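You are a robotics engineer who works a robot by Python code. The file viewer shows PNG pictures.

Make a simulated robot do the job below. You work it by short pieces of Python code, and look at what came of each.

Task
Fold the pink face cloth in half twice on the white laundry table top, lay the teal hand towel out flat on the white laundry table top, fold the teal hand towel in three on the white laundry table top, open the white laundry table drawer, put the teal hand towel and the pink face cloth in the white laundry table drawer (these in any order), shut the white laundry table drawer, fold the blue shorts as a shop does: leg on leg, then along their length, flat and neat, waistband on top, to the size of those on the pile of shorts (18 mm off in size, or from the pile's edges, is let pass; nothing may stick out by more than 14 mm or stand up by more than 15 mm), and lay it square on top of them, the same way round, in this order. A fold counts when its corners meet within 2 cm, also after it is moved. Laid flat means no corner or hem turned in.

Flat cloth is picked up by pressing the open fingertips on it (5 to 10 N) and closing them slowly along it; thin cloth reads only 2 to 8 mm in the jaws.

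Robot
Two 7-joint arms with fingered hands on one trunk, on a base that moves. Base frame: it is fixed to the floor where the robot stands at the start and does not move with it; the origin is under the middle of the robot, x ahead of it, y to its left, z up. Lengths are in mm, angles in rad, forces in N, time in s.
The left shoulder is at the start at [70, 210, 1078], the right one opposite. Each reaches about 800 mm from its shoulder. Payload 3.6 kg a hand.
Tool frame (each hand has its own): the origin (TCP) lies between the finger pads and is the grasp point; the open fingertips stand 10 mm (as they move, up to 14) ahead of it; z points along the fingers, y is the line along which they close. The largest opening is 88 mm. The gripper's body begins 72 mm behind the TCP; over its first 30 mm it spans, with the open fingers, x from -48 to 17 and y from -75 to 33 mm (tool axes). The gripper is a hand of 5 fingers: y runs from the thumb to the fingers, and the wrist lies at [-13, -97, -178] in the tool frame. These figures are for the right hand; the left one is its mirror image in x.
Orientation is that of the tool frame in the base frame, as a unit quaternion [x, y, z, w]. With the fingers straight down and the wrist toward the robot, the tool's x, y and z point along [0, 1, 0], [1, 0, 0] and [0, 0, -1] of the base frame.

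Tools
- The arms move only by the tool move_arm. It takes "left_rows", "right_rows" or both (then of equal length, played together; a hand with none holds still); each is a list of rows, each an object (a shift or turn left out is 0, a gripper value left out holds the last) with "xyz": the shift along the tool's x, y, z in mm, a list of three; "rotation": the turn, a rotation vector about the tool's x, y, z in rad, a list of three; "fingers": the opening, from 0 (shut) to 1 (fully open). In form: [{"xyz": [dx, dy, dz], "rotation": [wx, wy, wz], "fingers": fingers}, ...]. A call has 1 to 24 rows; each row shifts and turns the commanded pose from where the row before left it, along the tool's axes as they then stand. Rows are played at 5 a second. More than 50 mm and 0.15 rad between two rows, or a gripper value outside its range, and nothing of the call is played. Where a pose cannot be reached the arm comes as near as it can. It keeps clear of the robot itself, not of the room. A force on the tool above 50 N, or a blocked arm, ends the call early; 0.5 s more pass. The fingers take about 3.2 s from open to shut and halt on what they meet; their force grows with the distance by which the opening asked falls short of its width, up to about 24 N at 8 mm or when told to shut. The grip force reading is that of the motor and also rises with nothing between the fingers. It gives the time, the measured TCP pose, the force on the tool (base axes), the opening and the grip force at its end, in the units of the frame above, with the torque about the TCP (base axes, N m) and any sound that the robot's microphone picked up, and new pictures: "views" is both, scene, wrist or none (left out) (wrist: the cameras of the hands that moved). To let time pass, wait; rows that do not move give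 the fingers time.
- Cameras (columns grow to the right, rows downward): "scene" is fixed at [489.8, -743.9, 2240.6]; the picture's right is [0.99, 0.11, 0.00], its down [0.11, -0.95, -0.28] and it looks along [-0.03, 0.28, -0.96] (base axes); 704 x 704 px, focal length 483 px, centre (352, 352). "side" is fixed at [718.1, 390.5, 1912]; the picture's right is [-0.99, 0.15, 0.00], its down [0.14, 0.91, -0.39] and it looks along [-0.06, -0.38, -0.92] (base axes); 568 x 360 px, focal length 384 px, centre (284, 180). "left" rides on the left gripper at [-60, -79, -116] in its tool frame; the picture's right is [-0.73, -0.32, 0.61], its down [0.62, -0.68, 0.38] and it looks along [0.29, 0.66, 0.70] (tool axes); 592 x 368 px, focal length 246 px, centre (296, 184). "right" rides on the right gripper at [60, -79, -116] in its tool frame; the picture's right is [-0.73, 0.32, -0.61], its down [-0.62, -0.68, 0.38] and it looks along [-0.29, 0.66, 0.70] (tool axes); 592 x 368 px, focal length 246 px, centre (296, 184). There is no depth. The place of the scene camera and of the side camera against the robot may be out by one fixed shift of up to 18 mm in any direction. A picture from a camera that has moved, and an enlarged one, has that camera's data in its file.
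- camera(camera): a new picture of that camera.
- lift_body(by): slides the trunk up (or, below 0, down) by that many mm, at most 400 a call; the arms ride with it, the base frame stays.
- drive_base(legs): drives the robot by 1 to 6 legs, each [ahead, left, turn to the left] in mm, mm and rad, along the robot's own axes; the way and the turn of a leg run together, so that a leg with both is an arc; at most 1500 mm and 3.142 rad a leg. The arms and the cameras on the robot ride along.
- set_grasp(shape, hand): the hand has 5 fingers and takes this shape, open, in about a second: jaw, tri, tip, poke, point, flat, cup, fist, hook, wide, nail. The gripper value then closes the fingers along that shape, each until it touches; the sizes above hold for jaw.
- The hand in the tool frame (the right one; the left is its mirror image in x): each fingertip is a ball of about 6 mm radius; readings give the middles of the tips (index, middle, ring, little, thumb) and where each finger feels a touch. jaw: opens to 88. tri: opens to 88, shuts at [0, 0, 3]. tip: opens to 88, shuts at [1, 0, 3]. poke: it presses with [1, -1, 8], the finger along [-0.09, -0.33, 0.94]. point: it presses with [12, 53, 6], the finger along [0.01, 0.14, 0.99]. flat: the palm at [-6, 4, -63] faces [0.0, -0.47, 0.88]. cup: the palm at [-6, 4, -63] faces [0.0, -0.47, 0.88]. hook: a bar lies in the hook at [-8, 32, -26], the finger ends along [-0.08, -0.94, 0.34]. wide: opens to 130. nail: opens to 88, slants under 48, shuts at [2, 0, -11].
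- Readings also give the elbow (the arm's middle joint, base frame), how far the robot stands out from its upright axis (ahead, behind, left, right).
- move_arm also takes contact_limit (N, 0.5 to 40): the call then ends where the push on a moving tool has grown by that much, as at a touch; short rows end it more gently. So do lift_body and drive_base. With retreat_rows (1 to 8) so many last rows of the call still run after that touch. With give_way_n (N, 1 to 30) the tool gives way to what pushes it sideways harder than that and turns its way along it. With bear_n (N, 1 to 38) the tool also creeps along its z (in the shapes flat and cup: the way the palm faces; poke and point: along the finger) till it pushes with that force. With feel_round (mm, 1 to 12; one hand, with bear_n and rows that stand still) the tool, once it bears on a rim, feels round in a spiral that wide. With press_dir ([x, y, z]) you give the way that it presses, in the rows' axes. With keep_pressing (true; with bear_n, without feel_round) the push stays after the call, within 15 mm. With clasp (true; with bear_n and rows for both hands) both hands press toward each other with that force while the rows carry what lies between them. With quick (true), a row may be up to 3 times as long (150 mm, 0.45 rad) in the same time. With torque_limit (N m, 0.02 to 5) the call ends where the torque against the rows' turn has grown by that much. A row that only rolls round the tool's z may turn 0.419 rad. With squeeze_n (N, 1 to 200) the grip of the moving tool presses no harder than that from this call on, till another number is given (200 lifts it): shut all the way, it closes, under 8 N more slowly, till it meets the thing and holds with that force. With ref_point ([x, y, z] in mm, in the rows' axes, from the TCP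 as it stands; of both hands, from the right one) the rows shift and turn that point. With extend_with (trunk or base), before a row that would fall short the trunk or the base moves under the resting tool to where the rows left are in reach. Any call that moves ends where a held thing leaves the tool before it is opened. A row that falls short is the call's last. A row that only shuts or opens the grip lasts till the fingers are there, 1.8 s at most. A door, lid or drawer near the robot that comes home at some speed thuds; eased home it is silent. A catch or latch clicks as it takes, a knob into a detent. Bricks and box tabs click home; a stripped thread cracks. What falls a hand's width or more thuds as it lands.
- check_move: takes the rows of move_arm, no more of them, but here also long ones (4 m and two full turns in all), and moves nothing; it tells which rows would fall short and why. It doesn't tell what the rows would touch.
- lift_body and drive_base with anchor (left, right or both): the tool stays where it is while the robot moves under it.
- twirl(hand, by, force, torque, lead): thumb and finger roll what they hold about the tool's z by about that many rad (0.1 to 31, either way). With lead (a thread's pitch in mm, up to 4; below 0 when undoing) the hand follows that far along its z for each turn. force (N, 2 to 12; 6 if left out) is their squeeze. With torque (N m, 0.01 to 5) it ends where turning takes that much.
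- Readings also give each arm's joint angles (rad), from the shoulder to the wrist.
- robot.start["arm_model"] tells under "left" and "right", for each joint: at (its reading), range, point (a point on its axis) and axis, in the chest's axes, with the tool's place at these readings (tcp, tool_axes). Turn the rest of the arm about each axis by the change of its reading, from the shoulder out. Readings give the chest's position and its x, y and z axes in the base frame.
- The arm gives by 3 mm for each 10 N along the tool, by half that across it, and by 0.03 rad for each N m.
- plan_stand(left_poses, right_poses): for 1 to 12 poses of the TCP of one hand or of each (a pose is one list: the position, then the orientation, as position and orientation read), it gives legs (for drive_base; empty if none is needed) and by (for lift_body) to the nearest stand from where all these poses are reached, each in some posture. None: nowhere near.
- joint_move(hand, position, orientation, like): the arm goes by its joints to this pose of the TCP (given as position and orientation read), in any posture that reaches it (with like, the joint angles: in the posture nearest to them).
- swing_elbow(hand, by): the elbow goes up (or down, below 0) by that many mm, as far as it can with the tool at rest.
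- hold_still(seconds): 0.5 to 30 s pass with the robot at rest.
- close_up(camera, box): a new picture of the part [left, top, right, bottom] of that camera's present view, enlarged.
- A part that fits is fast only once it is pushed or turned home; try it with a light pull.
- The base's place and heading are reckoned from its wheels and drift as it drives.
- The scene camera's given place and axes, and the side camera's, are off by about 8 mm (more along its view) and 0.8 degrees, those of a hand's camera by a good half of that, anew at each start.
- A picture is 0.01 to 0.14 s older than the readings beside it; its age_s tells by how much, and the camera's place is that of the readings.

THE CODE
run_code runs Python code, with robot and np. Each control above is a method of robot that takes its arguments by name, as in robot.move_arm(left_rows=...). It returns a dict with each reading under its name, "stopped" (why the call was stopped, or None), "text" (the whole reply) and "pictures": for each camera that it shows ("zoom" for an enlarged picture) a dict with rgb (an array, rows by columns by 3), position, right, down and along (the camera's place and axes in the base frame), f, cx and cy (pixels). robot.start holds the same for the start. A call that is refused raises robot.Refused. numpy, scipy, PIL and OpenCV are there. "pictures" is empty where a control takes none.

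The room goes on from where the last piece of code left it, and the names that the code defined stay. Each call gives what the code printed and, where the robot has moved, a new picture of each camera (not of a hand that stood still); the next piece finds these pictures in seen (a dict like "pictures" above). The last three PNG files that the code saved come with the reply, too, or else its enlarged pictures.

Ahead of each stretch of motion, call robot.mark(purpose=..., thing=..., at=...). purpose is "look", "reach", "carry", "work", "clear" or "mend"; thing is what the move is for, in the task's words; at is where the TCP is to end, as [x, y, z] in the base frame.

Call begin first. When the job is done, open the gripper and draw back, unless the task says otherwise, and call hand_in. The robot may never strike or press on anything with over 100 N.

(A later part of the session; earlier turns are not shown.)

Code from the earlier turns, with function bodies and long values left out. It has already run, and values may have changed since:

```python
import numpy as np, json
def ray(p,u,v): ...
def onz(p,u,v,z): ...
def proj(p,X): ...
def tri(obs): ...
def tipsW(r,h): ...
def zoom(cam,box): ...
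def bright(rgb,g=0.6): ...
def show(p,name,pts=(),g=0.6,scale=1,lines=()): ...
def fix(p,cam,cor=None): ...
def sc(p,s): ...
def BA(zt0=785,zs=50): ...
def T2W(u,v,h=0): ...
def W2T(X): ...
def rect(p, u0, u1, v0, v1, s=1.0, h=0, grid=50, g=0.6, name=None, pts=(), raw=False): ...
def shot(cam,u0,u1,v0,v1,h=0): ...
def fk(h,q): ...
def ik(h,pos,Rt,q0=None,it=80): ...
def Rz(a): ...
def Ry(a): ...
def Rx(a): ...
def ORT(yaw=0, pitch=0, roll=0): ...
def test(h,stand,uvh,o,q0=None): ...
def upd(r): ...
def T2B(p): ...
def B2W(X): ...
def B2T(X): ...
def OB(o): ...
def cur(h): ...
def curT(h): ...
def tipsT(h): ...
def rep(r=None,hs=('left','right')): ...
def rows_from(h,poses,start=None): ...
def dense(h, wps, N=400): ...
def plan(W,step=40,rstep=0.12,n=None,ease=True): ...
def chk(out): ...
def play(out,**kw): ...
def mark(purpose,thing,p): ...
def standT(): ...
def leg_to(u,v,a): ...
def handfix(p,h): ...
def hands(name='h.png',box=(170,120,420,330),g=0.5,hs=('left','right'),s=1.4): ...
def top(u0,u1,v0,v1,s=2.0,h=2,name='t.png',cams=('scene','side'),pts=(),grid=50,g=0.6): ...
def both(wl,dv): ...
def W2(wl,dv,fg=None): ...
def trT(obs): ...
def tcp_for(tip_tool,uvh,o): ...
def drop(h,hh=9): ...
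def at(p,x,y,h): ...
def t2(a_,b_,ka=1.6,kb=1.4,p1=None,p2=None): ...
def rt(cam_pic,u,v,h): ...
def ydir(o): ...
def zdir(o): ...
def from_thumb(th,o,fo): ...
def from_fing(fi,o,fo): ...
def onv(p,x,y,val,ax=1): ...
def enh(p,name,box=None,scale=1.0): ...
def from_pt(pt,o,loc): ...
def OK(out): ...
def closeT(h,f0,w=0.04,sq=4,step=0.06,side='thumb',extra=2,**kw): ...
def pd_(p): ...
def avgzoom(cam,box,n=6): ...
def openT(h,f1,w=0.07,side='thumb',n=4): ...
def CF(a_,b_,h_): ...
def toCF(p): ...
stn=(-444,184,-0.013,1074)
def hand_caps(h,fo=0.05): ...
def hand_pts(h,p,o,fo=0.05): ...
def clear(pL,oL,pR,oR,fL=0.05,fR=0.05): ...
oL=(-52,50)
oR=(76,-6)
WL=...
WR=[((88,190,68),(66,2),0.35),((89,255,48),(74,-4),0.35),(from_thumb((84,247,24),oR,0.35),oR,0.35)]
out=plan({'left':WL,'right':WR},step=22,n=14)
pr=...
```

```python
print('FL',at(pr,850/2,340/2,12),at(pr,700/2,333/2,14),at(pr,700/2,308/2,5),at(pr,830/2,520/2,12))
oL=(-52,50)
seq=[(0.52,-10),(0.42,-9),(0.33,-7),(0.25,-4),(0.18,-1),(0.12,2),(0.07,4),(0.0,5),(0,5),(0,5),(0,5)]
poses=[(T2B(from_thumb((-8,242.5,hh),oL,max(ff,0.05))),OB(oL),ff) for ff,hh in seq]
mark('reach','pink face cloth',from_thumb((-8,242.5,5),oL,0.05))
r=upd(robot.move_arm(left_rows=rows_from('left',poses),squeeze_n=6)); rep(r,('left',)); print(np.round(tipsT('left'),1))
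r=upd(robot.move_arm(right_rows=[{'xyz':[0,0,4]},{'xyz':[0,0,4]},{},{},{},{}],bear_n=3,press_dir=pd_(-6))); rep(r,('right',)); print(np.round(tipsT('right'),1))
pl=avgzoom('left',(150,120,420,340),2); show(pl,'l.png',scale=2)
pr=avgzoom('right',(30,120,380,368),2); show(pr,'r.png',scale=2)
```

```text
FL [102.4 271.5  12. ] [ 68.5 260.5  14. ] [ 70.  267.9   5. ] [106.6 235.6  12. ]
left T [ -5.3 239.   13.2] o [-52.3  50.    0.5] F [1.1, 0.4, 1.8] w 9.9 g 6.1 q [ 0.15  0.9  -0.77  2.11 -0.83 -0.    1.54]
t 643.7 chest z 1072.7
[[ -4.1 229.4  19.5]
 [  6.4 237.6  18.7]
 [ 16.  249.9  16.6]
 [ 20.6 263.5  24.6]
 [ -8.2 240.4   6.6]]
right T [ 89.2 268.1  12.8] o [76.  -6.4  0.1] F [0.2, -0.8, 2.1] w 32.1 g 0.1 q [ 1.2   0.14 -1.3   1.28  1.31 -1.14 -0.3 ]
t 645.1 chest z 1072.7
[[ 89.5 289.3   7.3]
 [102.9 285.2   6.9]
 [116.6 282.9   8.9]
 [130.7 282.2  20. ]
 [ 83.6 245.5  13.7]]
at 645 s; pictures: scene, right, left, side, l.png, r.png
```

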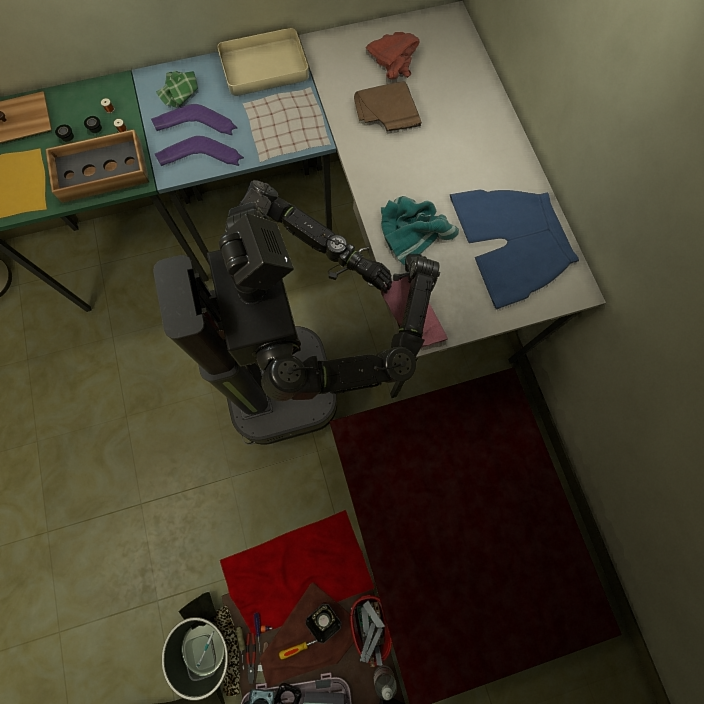

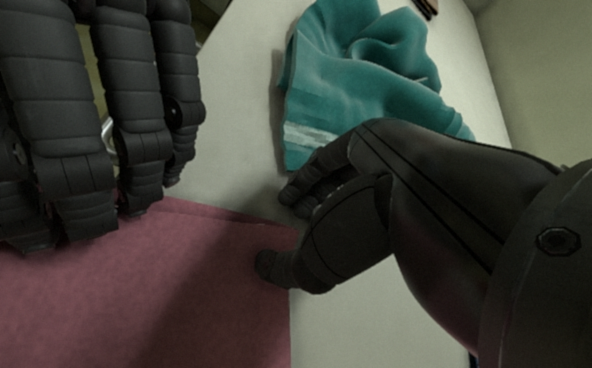

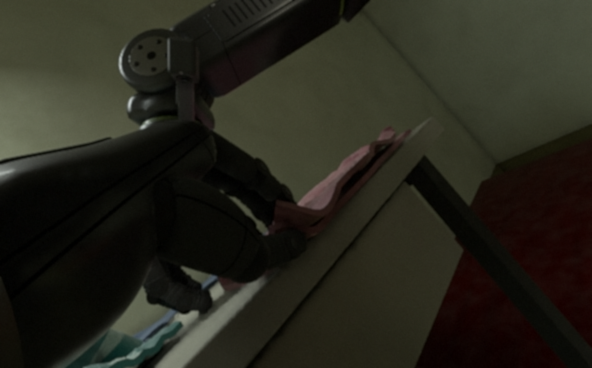

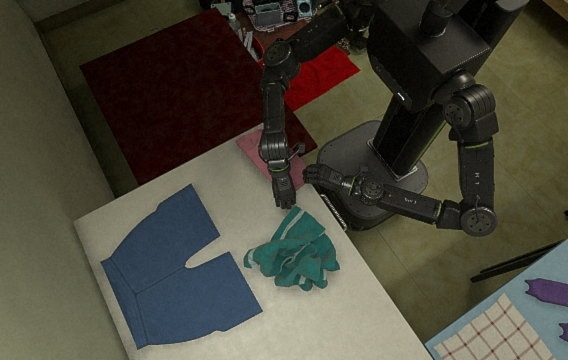

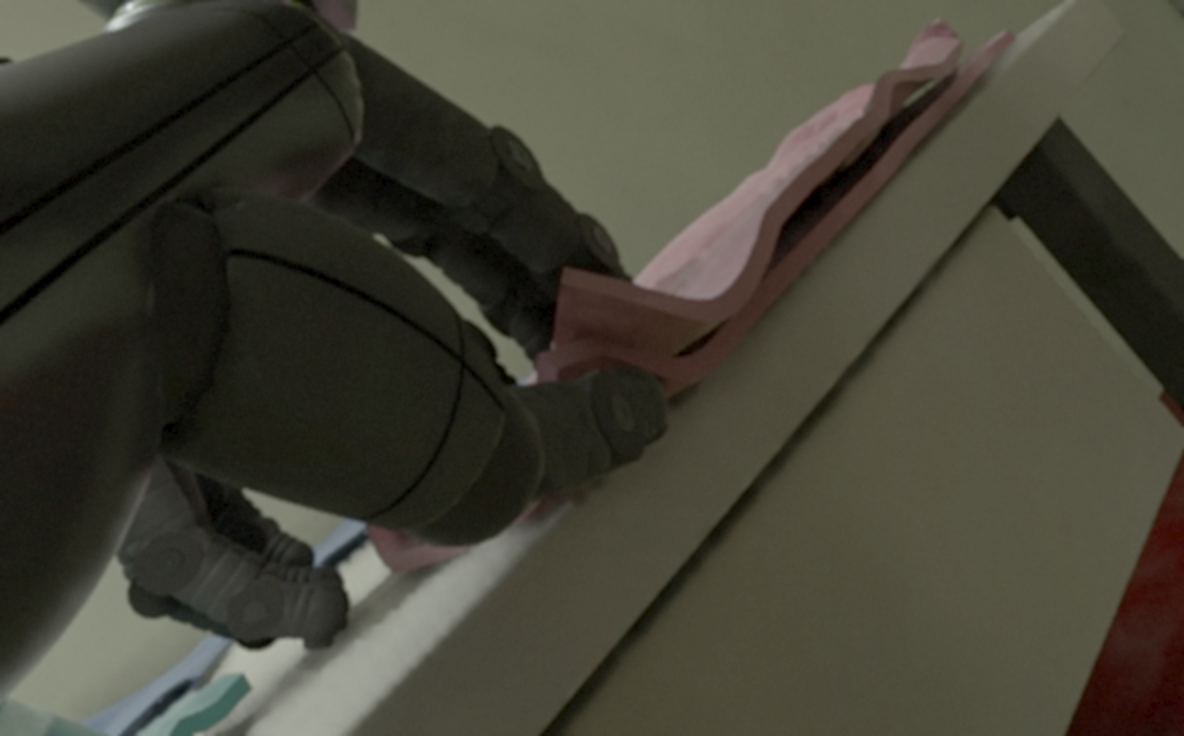

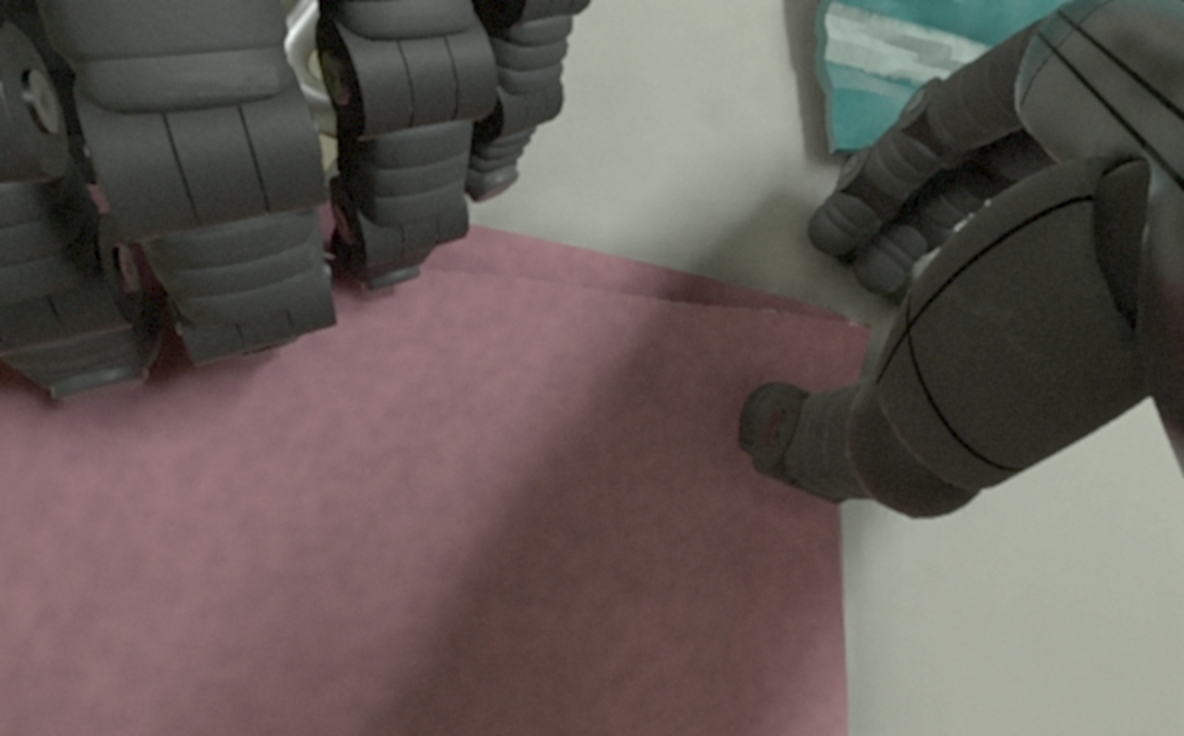

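```python
r=closeT('right',0.36,w=0.08,sq=6,side='thumb',step=0.05,extra=3,bear_n=3,press_dir=pd_(-6)); rep(r,('right',)); print(np.round(tipsT('right'),1))
pL,oL=curT('left'); pR,oR=curT('right')
out=plan({'left':[(pL+[1,-3,26],(-56,42,3),None)],'right':[(pR+[0,0,26],(78,-4),None)]},step=8)
print(clear(pL+[1,-3,26],(-56,42,3),pR+[0,0,26],(78,-4,0)))
if OK(out):
    mark('work','pink face cloth',pL+[1,-3,26])
    r=play(out); rep(r); print(r['stopped'])
    pl=avgzoom('left',(100,120,420,368),2); show(pl,'l.png',scale=2)
    pr=avgzoom('right',(30,120,380,368),2); show(pr,'r.png',scale=2)
    pd=shot('side',-40,150,190,320,30); show(pd,'d.png',scale=2)
```

```text
right T [ 86.1 256.2  15.3] o [76.  -6.3  0.1] F [-0.3, -0.4, 3.8] w 0.0 g 5.8 q [ 1.19  0.18 -1.29  1.33  1.31 -1.15 -0.3 ]
t 648.1 chest z 1072.7
[[ 81.1 261.   11.4]
 [ 96.1 255.9  10.1]
 [109.3 249.3  15.6]
 [120.5 249.2  25.3]
 [ 84.6 245.4  12.8]]
(38.7, 7, 9)
5 rows: every row is in reach
left fingertips at the last pose, as now bent (base frame): [[579.0, -105.0, 823.0], [586.0, -93.0, 824.0], [590.0, -79.0, 823.0], [591.0, -65.0, 833.0], [569.0, -94.0, 814.0]]
right fingertips at the last pose, as now bent (base frame): [[643.0, -40.0, 816.0], [659.0, -38.0, 815.0], [673.0, -39.0, 821.0], [683.0, -35.0, 831.0], [652.0, -54.0, 817.0]]
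left T [ -4.3 235.7  39.4] o [-56.3  42.    3. ] F [0.7, 1.2, 0.0] w 9.9 g 6.0 q [ 0.76  1.08 -1.36  2.22 -0.51 -0.22  1.48]
right T [ 86.1 256.   39.9] o [77.9 -3.9  0.2] F [-0.7, -0.7, -0.8] w 0.0 g 6.0 q [ 1.21  0.21 -1.25  1.37  1.35 -1.17 -0.33]
t 649.6 chest z 1072.7
None
at 650 s; pictures: scene, right, left, side, l.png, r.png, d.png
```

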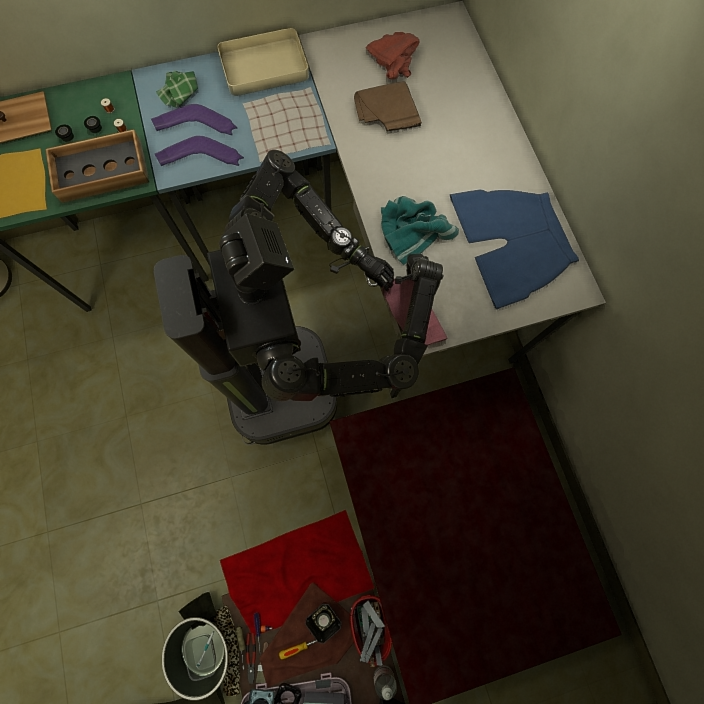

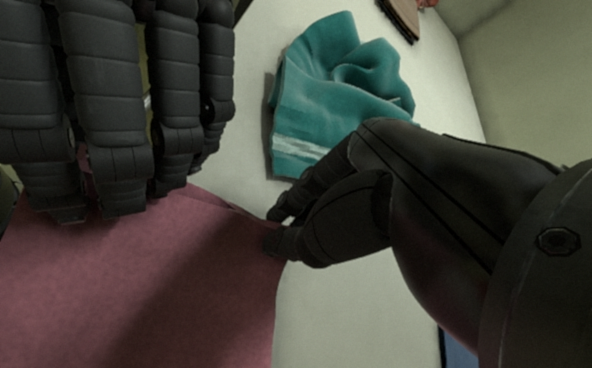

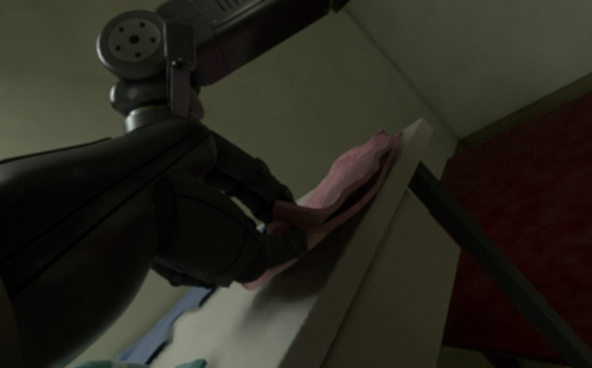

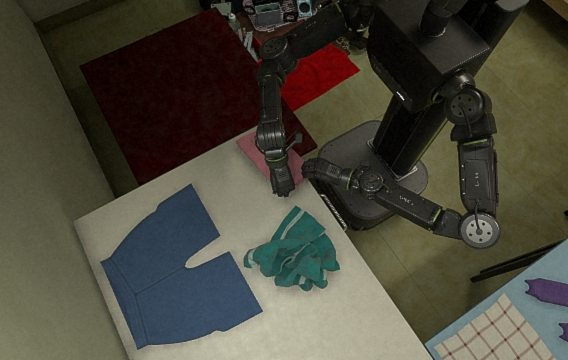

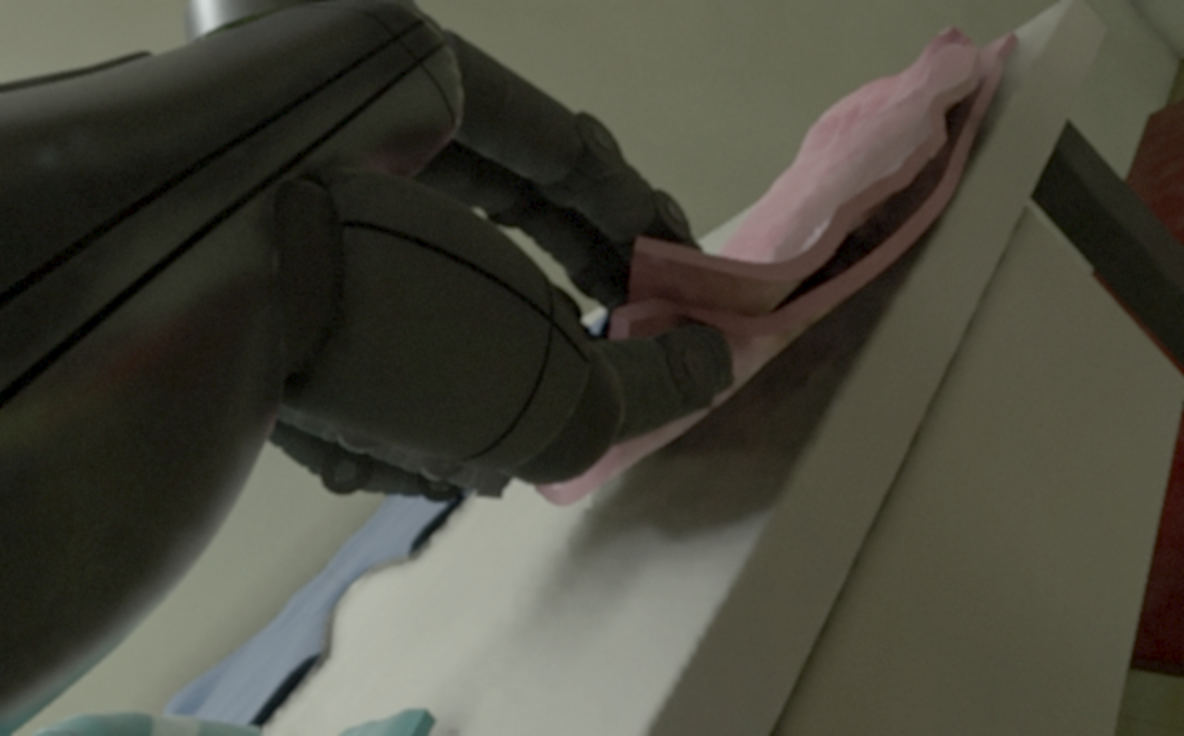

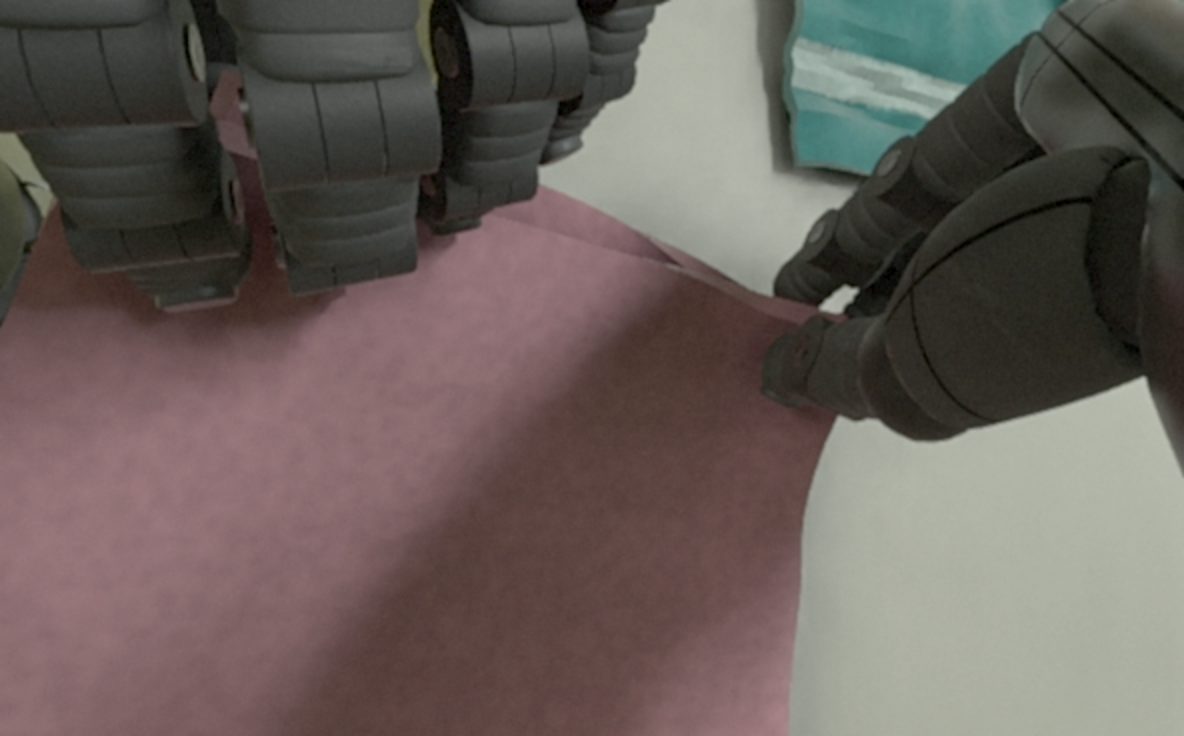

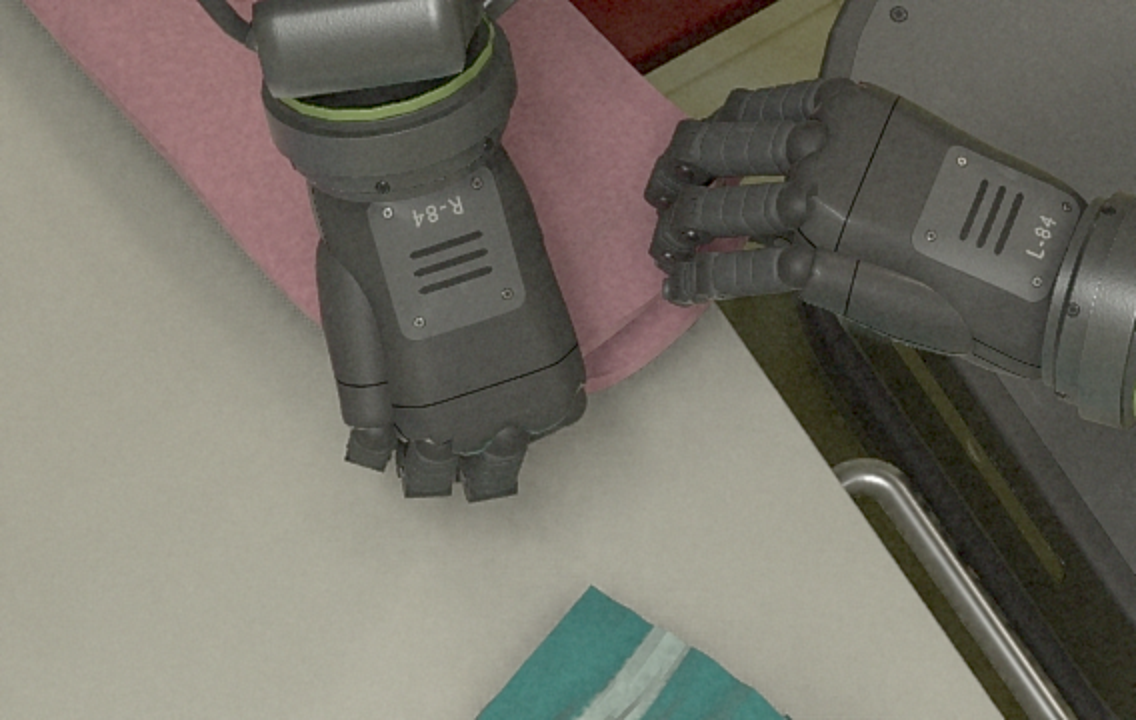

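```python
print(np.round(tipsT('right'),1))
print([l for l in r['text'].split('\n') if 'touch' in l])
pr=avgzoom('right',(230,180,330,280),4); show(pr,'r.png',scale=2,g=0.45)
pl=avgzoom('left',(180,240,290,310),4); show(pl,'l.png',scale=2,g=0.45)
for nm,pt in zip(['idx','mid','ring','lit','thumb'],tipsT('right')): print(nm,np.round(np.array(proj(pl,T2W(*pt)))*2))
for hh in (3,10,20,30): print(hh,np.round(np.array(proj(pl,T2W(100,266,hh)))*2))
```

```text
[[ 81.1 261.6  34.9]
 [ 96.2 256.2  34.8]
 [109.5 249.9  40.1]
 [120.6 249.7  49.9]
 [ 85.  245.2  36.9]]
[]
idx [503. 444.]
mid [506. 399.]
ring [477. 306.]
lit [370. 239.]
thumb [621. 259.]
3 [688. 777.]
10 [626. 717.]
20 [537. 631.]
30 [448. 544.]
at 650 s; pictures: r.png, l.png
```

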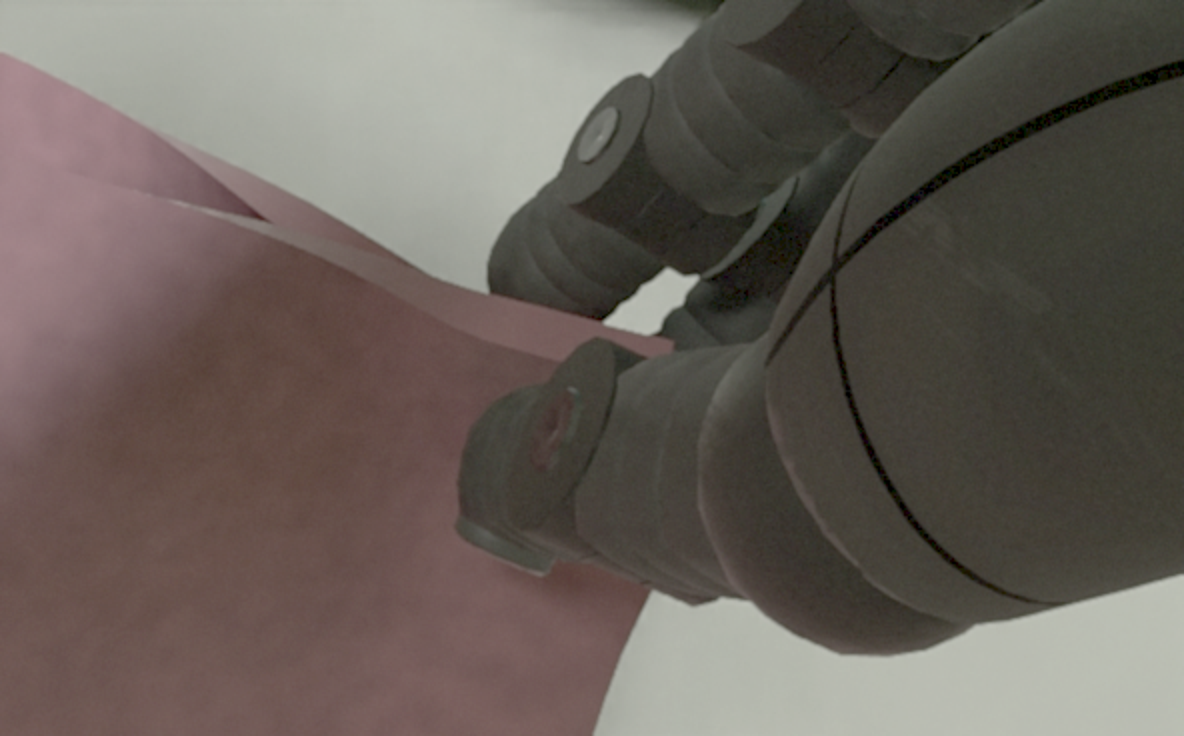

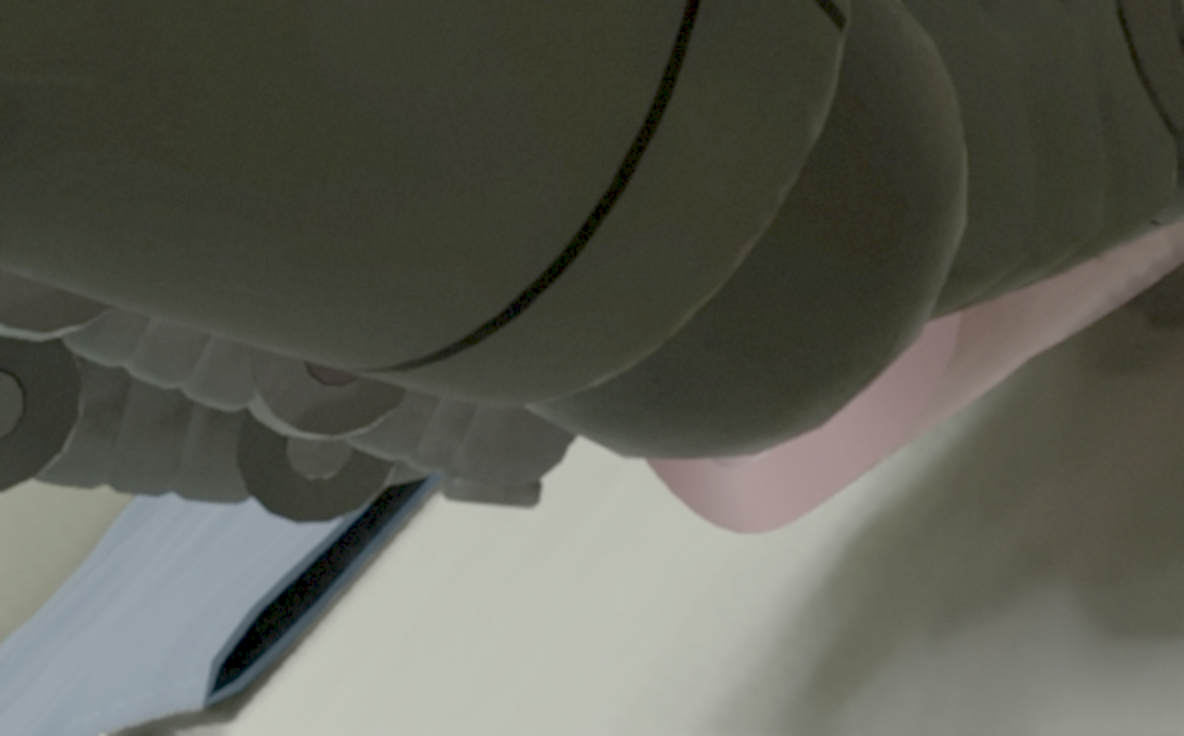

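```python
CO=np.array([26.5,17.0]); e2=np.array([-0.178,0.984]); e1=np.array([0.984,0.178])
print(toCF(curT('left')[0]),toCF(curT('right')[0]))
WL=[(CF(10,193,68),(-63,30,10),None),(CF(10.5,160,90),(-70,18,16),None),(CF(11,122,99),(-77,6,20),None),(CF(12,82,92),(-84,-6,22),None),(CF(12.5,48,72),(-90,-14,24),None),(CF(13,27,50),(-93,-20,25),None)]
WR=[(CF(100,194,68),(81,0),None),(CF(100,158,92),(84,6),None),(CF(100,117,102),(86,12),None),(CF(100,75,95),(86,18),None),(CF(100,39,73),(85,24),None),(CF(100,16,48),(84,28),None)]
print([clear(a_[0],a_[1],b_[0],tuple(b_[1])+(0,)) for a_,b_ in zip(WL,WR)])
out=plan({'left':WL,'right':WR},step=14)
if OK(out):
    mark('work','pink face cloth',WL[-1][0])
    r=play(out); rep(r); print(r['stopped'])
    pl=handfix(robot.camera(camera='left')['pictures']['left'],'left'); show(pl,'l.png',scale=2)
    pr=handfix(robot.camera(camera='right')['pictures']['right'],'right'); show(pr,'r.png',scale=2)
    top(-40,200,-40,220,3,15,'top.png')
```

```text
[  8.6 220.7  39.4] [101.2 224.5  39.9]
[(31.7, 7, 9), (29.9, 7, 9), (30.9, 7, 9), (32.3, 7, 9), (32.1, 7, 13), (30.1, 7, 13)]
22 rows: every row is in reach
left fingertips at the last pose, as now bent (base frame): [[682.0, -264.0, 822.0], [695.0, -262.0, 827.0], [706.0, -257.0, 836.0], [715.0, -260.0, 850.0], [680.0, -249.0, 831.0]]
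right fingertips at the last pose, as now bent (base frame): [[755.0, -214.0, 828.0], [770.0, -210.0, 826.0], [785.0, -212.0, 829.0], [797.0, -212.0, 838.0], [765.0, -225.0, 820.0]]
left T [34.9 46.3 50. ] o [-93.  -20.1  24.9] F [0.7, 0.2, 1.0] w 9.9 g 6.1 q [ 2.02 -0.16 -2.23  1.59  1.62 -0.56 -0.04]
right T [122.4  50.4  49.9] o [84.4 27.7 -0.4] F [-0.1, 0.3, -0.8] w 0.0 g 6.3 q [ 0.88  0.63 -0.77  1.28  1.99 -1.22 -1.25]
t 655.4 chest z 1073.8
None
at 655 s; pictures: scene, right, left, side, l.png, r.png, top.png
```

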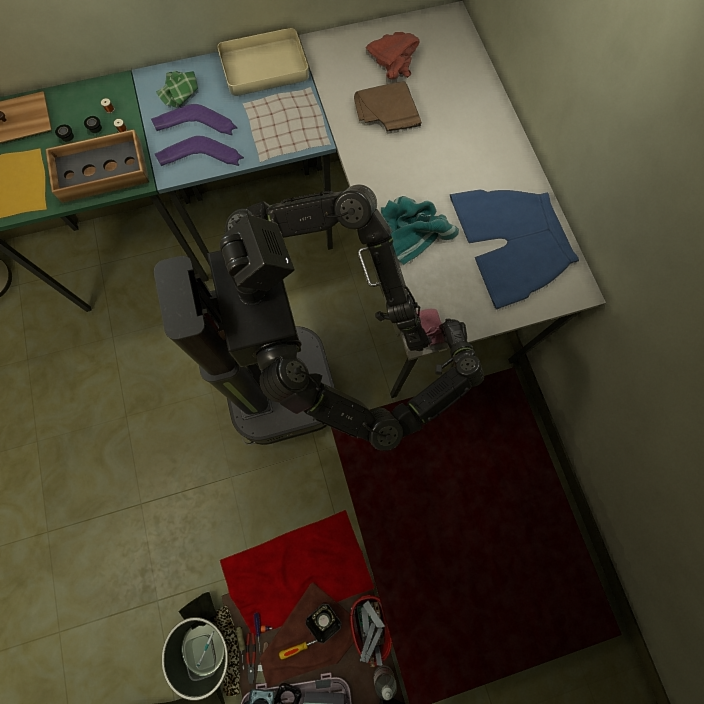

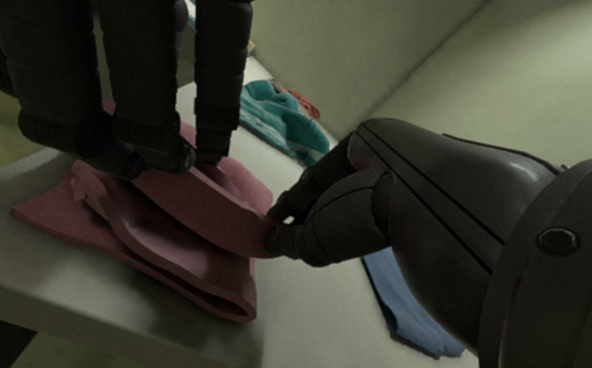

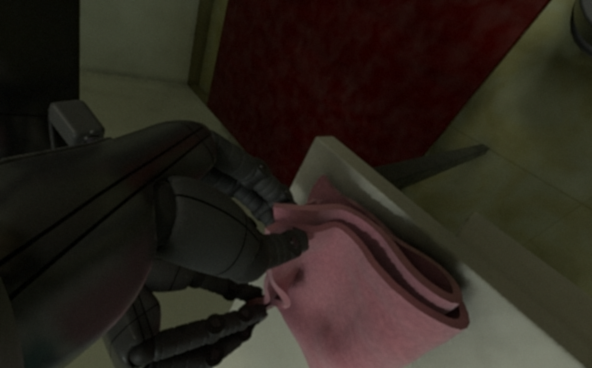

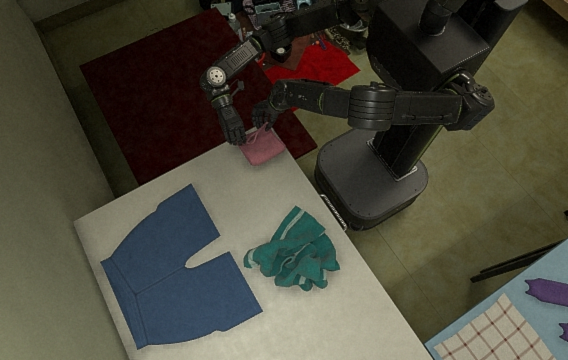

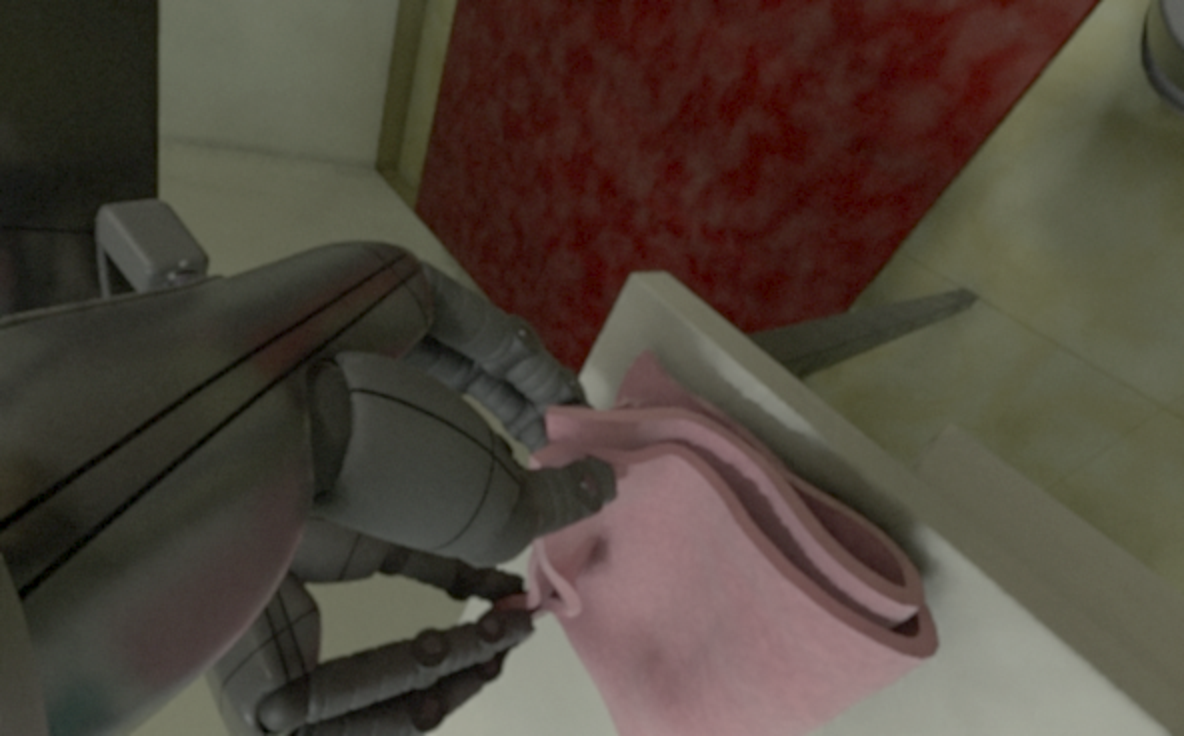

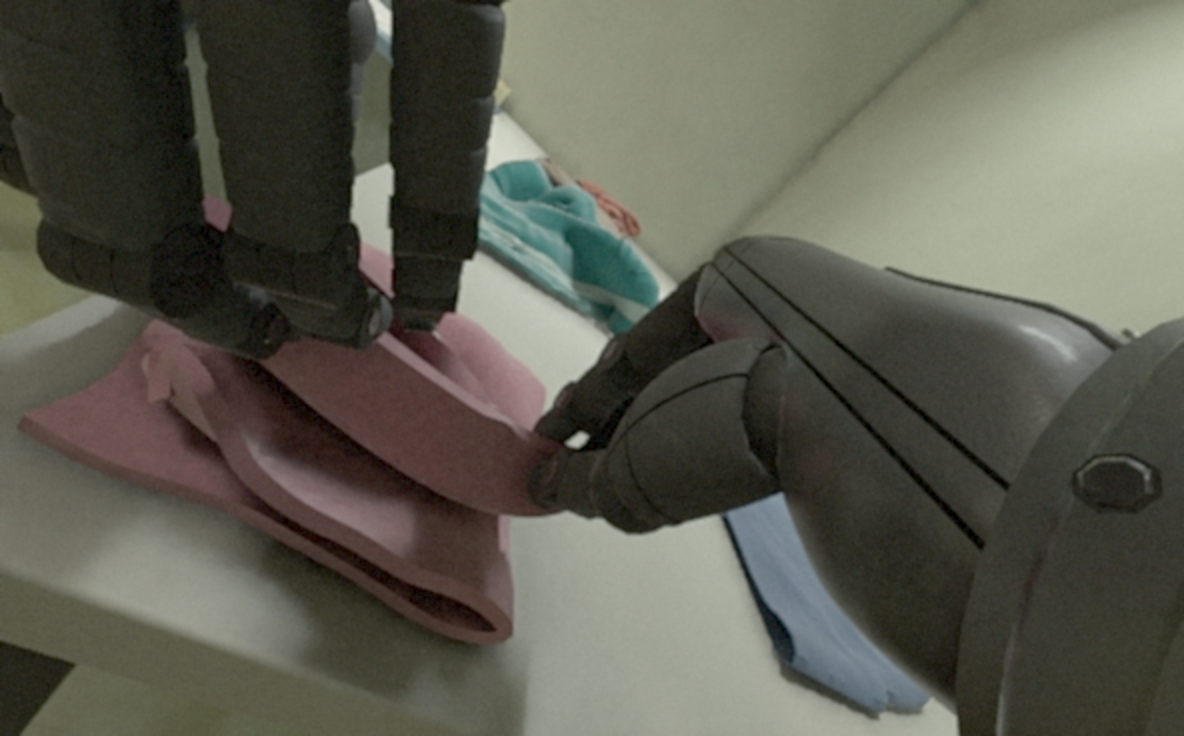

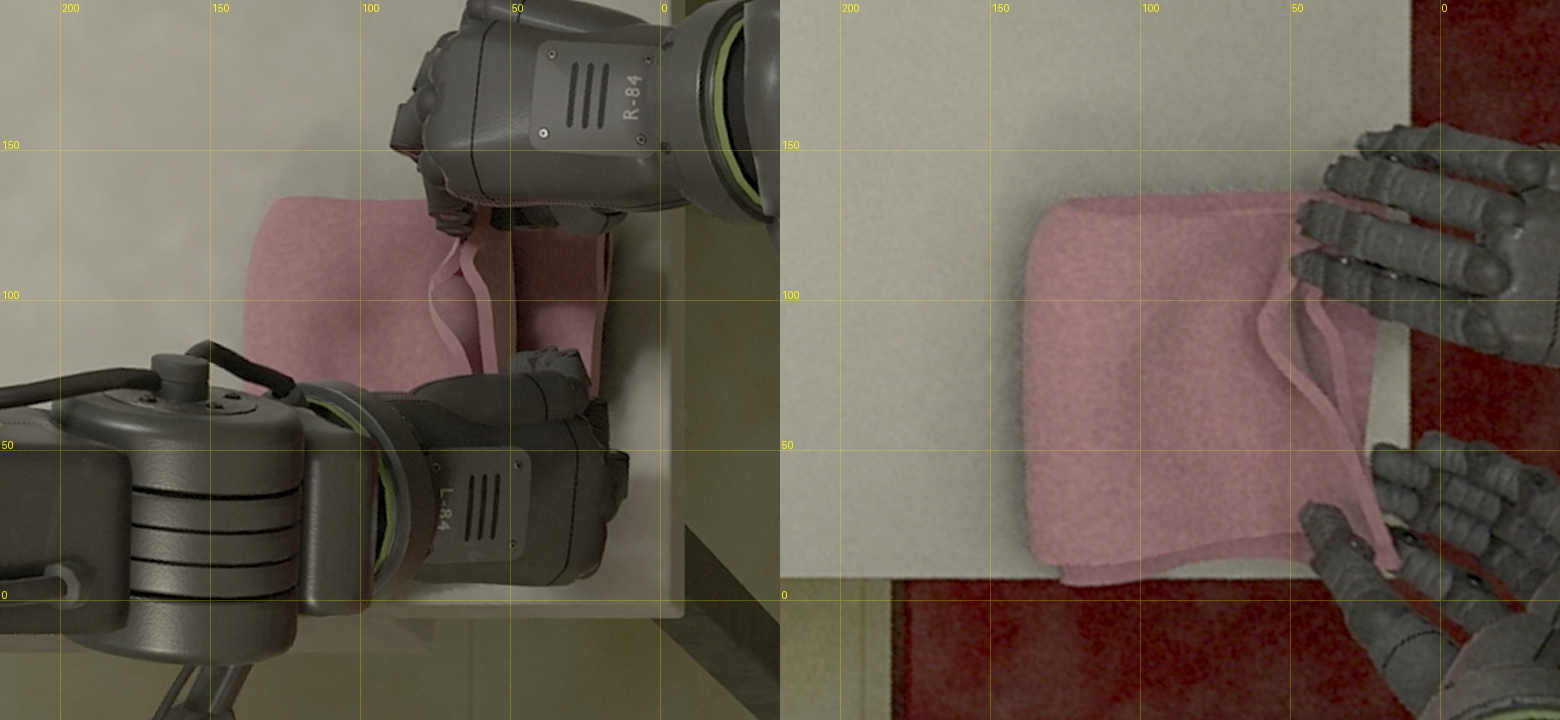

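```python
print('BR',trT([(pr,20/2,425/2),(pl,648/2,350/2)]),at(pr,20/2,428/2,2))
print('FR',[at(pr,510/2,630/2,hh) for hh in (6,9,12)])
print('tab',[at(pr,158/2,398/2,hh) for hh in (8,12,16)])
pd=shot('side',-10,150,0,150,30); show(pd,'d.png',scale=2.2)
pr=avgzoom('right',(0,120,140,240),4); show(pr,'r.png',scale=2,g=0.45)
pl=avgzoom('left',(240,160,370,320),4); show(pl,'l.png',scale=2,g=0.45)
```

```text
BR (array([20.8, 22.7,  3.5]), [0.3, 0.3]) [20.6 23.   2. ]
FR [array([138.6,  25.5,   6. ]), array([136.3,  23.1,   9. ]), array([134.1,  20.7,  12. ])]
tab [array([32.9, 39.2,  8. ]), array([33.8, 35.5, 12. ]), array([34.7, 31.7, 16. ])]
at 655 s; pictures: d.png, r.png, l.png
```

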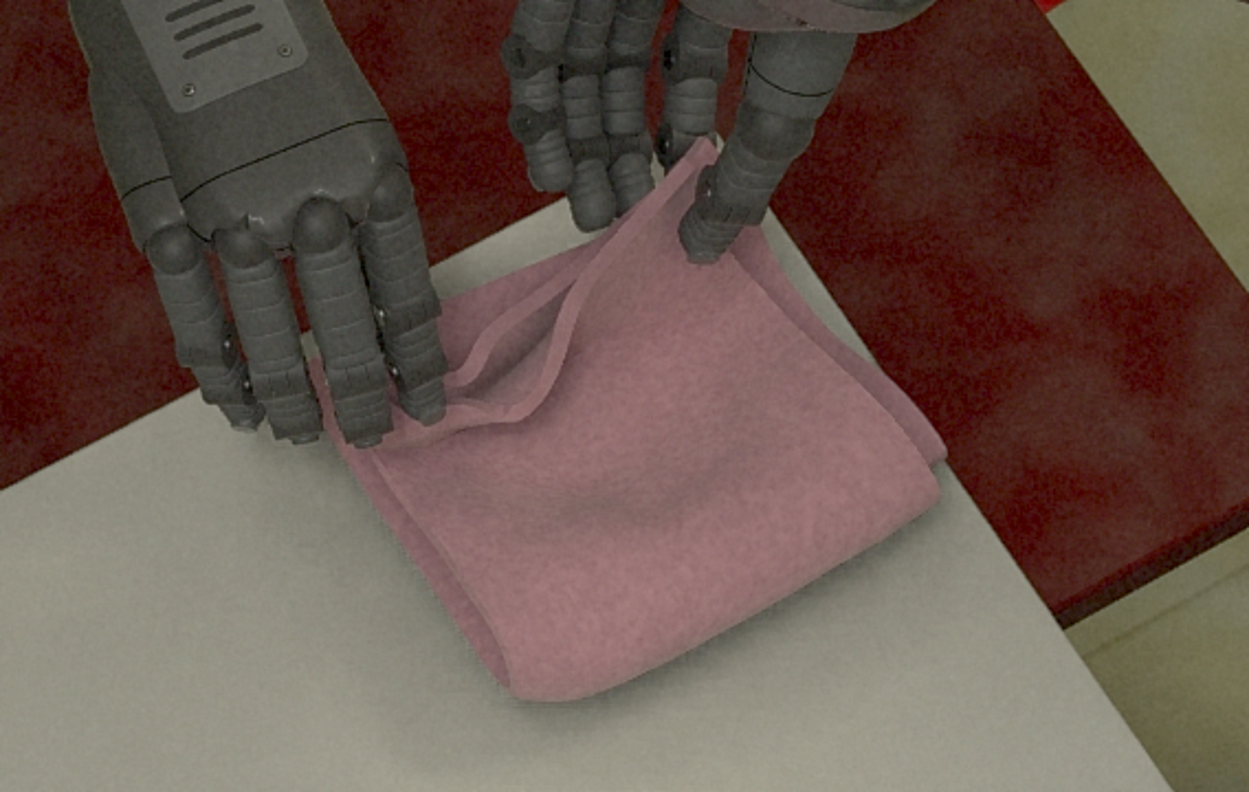

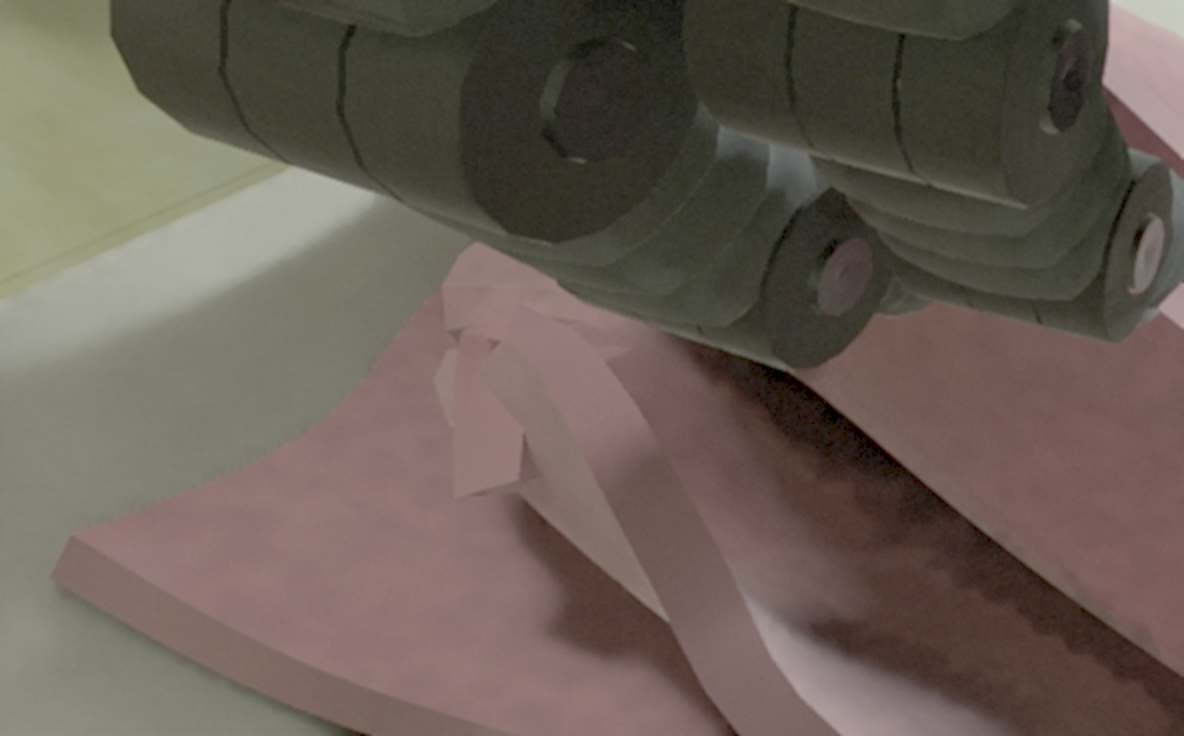

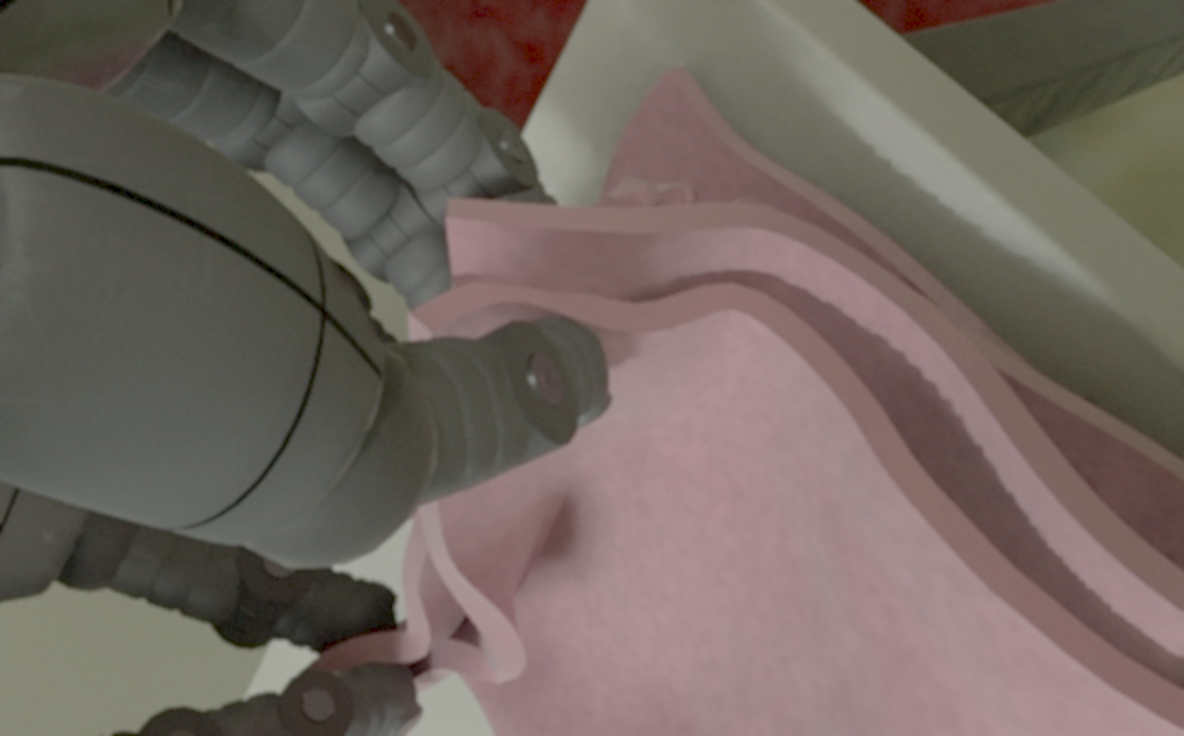

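```python
pd=avgzoom('side',(250,105,285,140),6); show(pd,'d.png',scale=2.4,g=0.5)
print(curT('left'),np.round(tipsT('left'),1)); print(curT('right'),np.round(tipsT('right'),1))
for nm,xy in [('TL',(450,207)),('BL',(412,320)),('FLtip',(315,668))]:
    print(nm,[at(pl,xy[0]/2,xy[1]/2,hh) for hh in (45,50,55,60,65)])
    print('   in side',[np.round(np.array(proj(pd,T2W(*at(pl,xy[0]/2,xy[1]/2,hh))))*2.4) for hh in (45,50,55,60,65)])
```

```text
(array([34.919, 46.251, 50.   ]), array([-93.007, -20.058,  24.897])) [[31.4 39.4 42.1]
 [43.3 36.5 47.6]
 [55.5 36.5 57.2]
 [62.2 30.5 70.1]
 [34.3 53.7 50.4]]
(array([122.352,  50.45 ,  49.9  ]), array([84.408, 27.676, -0.441])) [[117.3  57.1  48.3]
 [132.6  54.1  46.9]
 [146.2  47.   49.7]
 [156.7  42.6  59.4]
 [122.1  44.1  41.3]]
TL [array([36.8, 24.8, 45. ]), array([31.7, 28.5, 50. ]), array([26.6, 32.2, 55. ]), array([21.5, 35.9, 60. ]), array([16.4, 39.6, 65. ])]
   in side [array([526., 444.]), array([572., 427.]), array([618., 410.]), array([665., 393.]), array([712., 375.])]
BL [array([57.6, 27.3, 45. ]), array([51.5, 30.9, 50. ]), array([45.3, 34.4, 55. ]), array([39.1, 38. , 60. ]), array([32.9, 41.5, 65. ])]
   in side [array([398., 531.]), array([450., 510.]), array([502., 488.]), array([556., 466.]), array([609., 444.])]
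FLtip [array([137. ,  41.2,  45. ]), array([126.7,  44. ,  50. ]), array([116.4,  46.8,  55. ]), array([106. ,  49.7,  60. ]), array([95.7, 52.5, 65. ])]
   in side [array([-86., 892.]), array([ -9., 853.]), array([ 68., 813.]), array([147., 773.]), array([225., 732.])]
at 655 s; pictures: d.png
```

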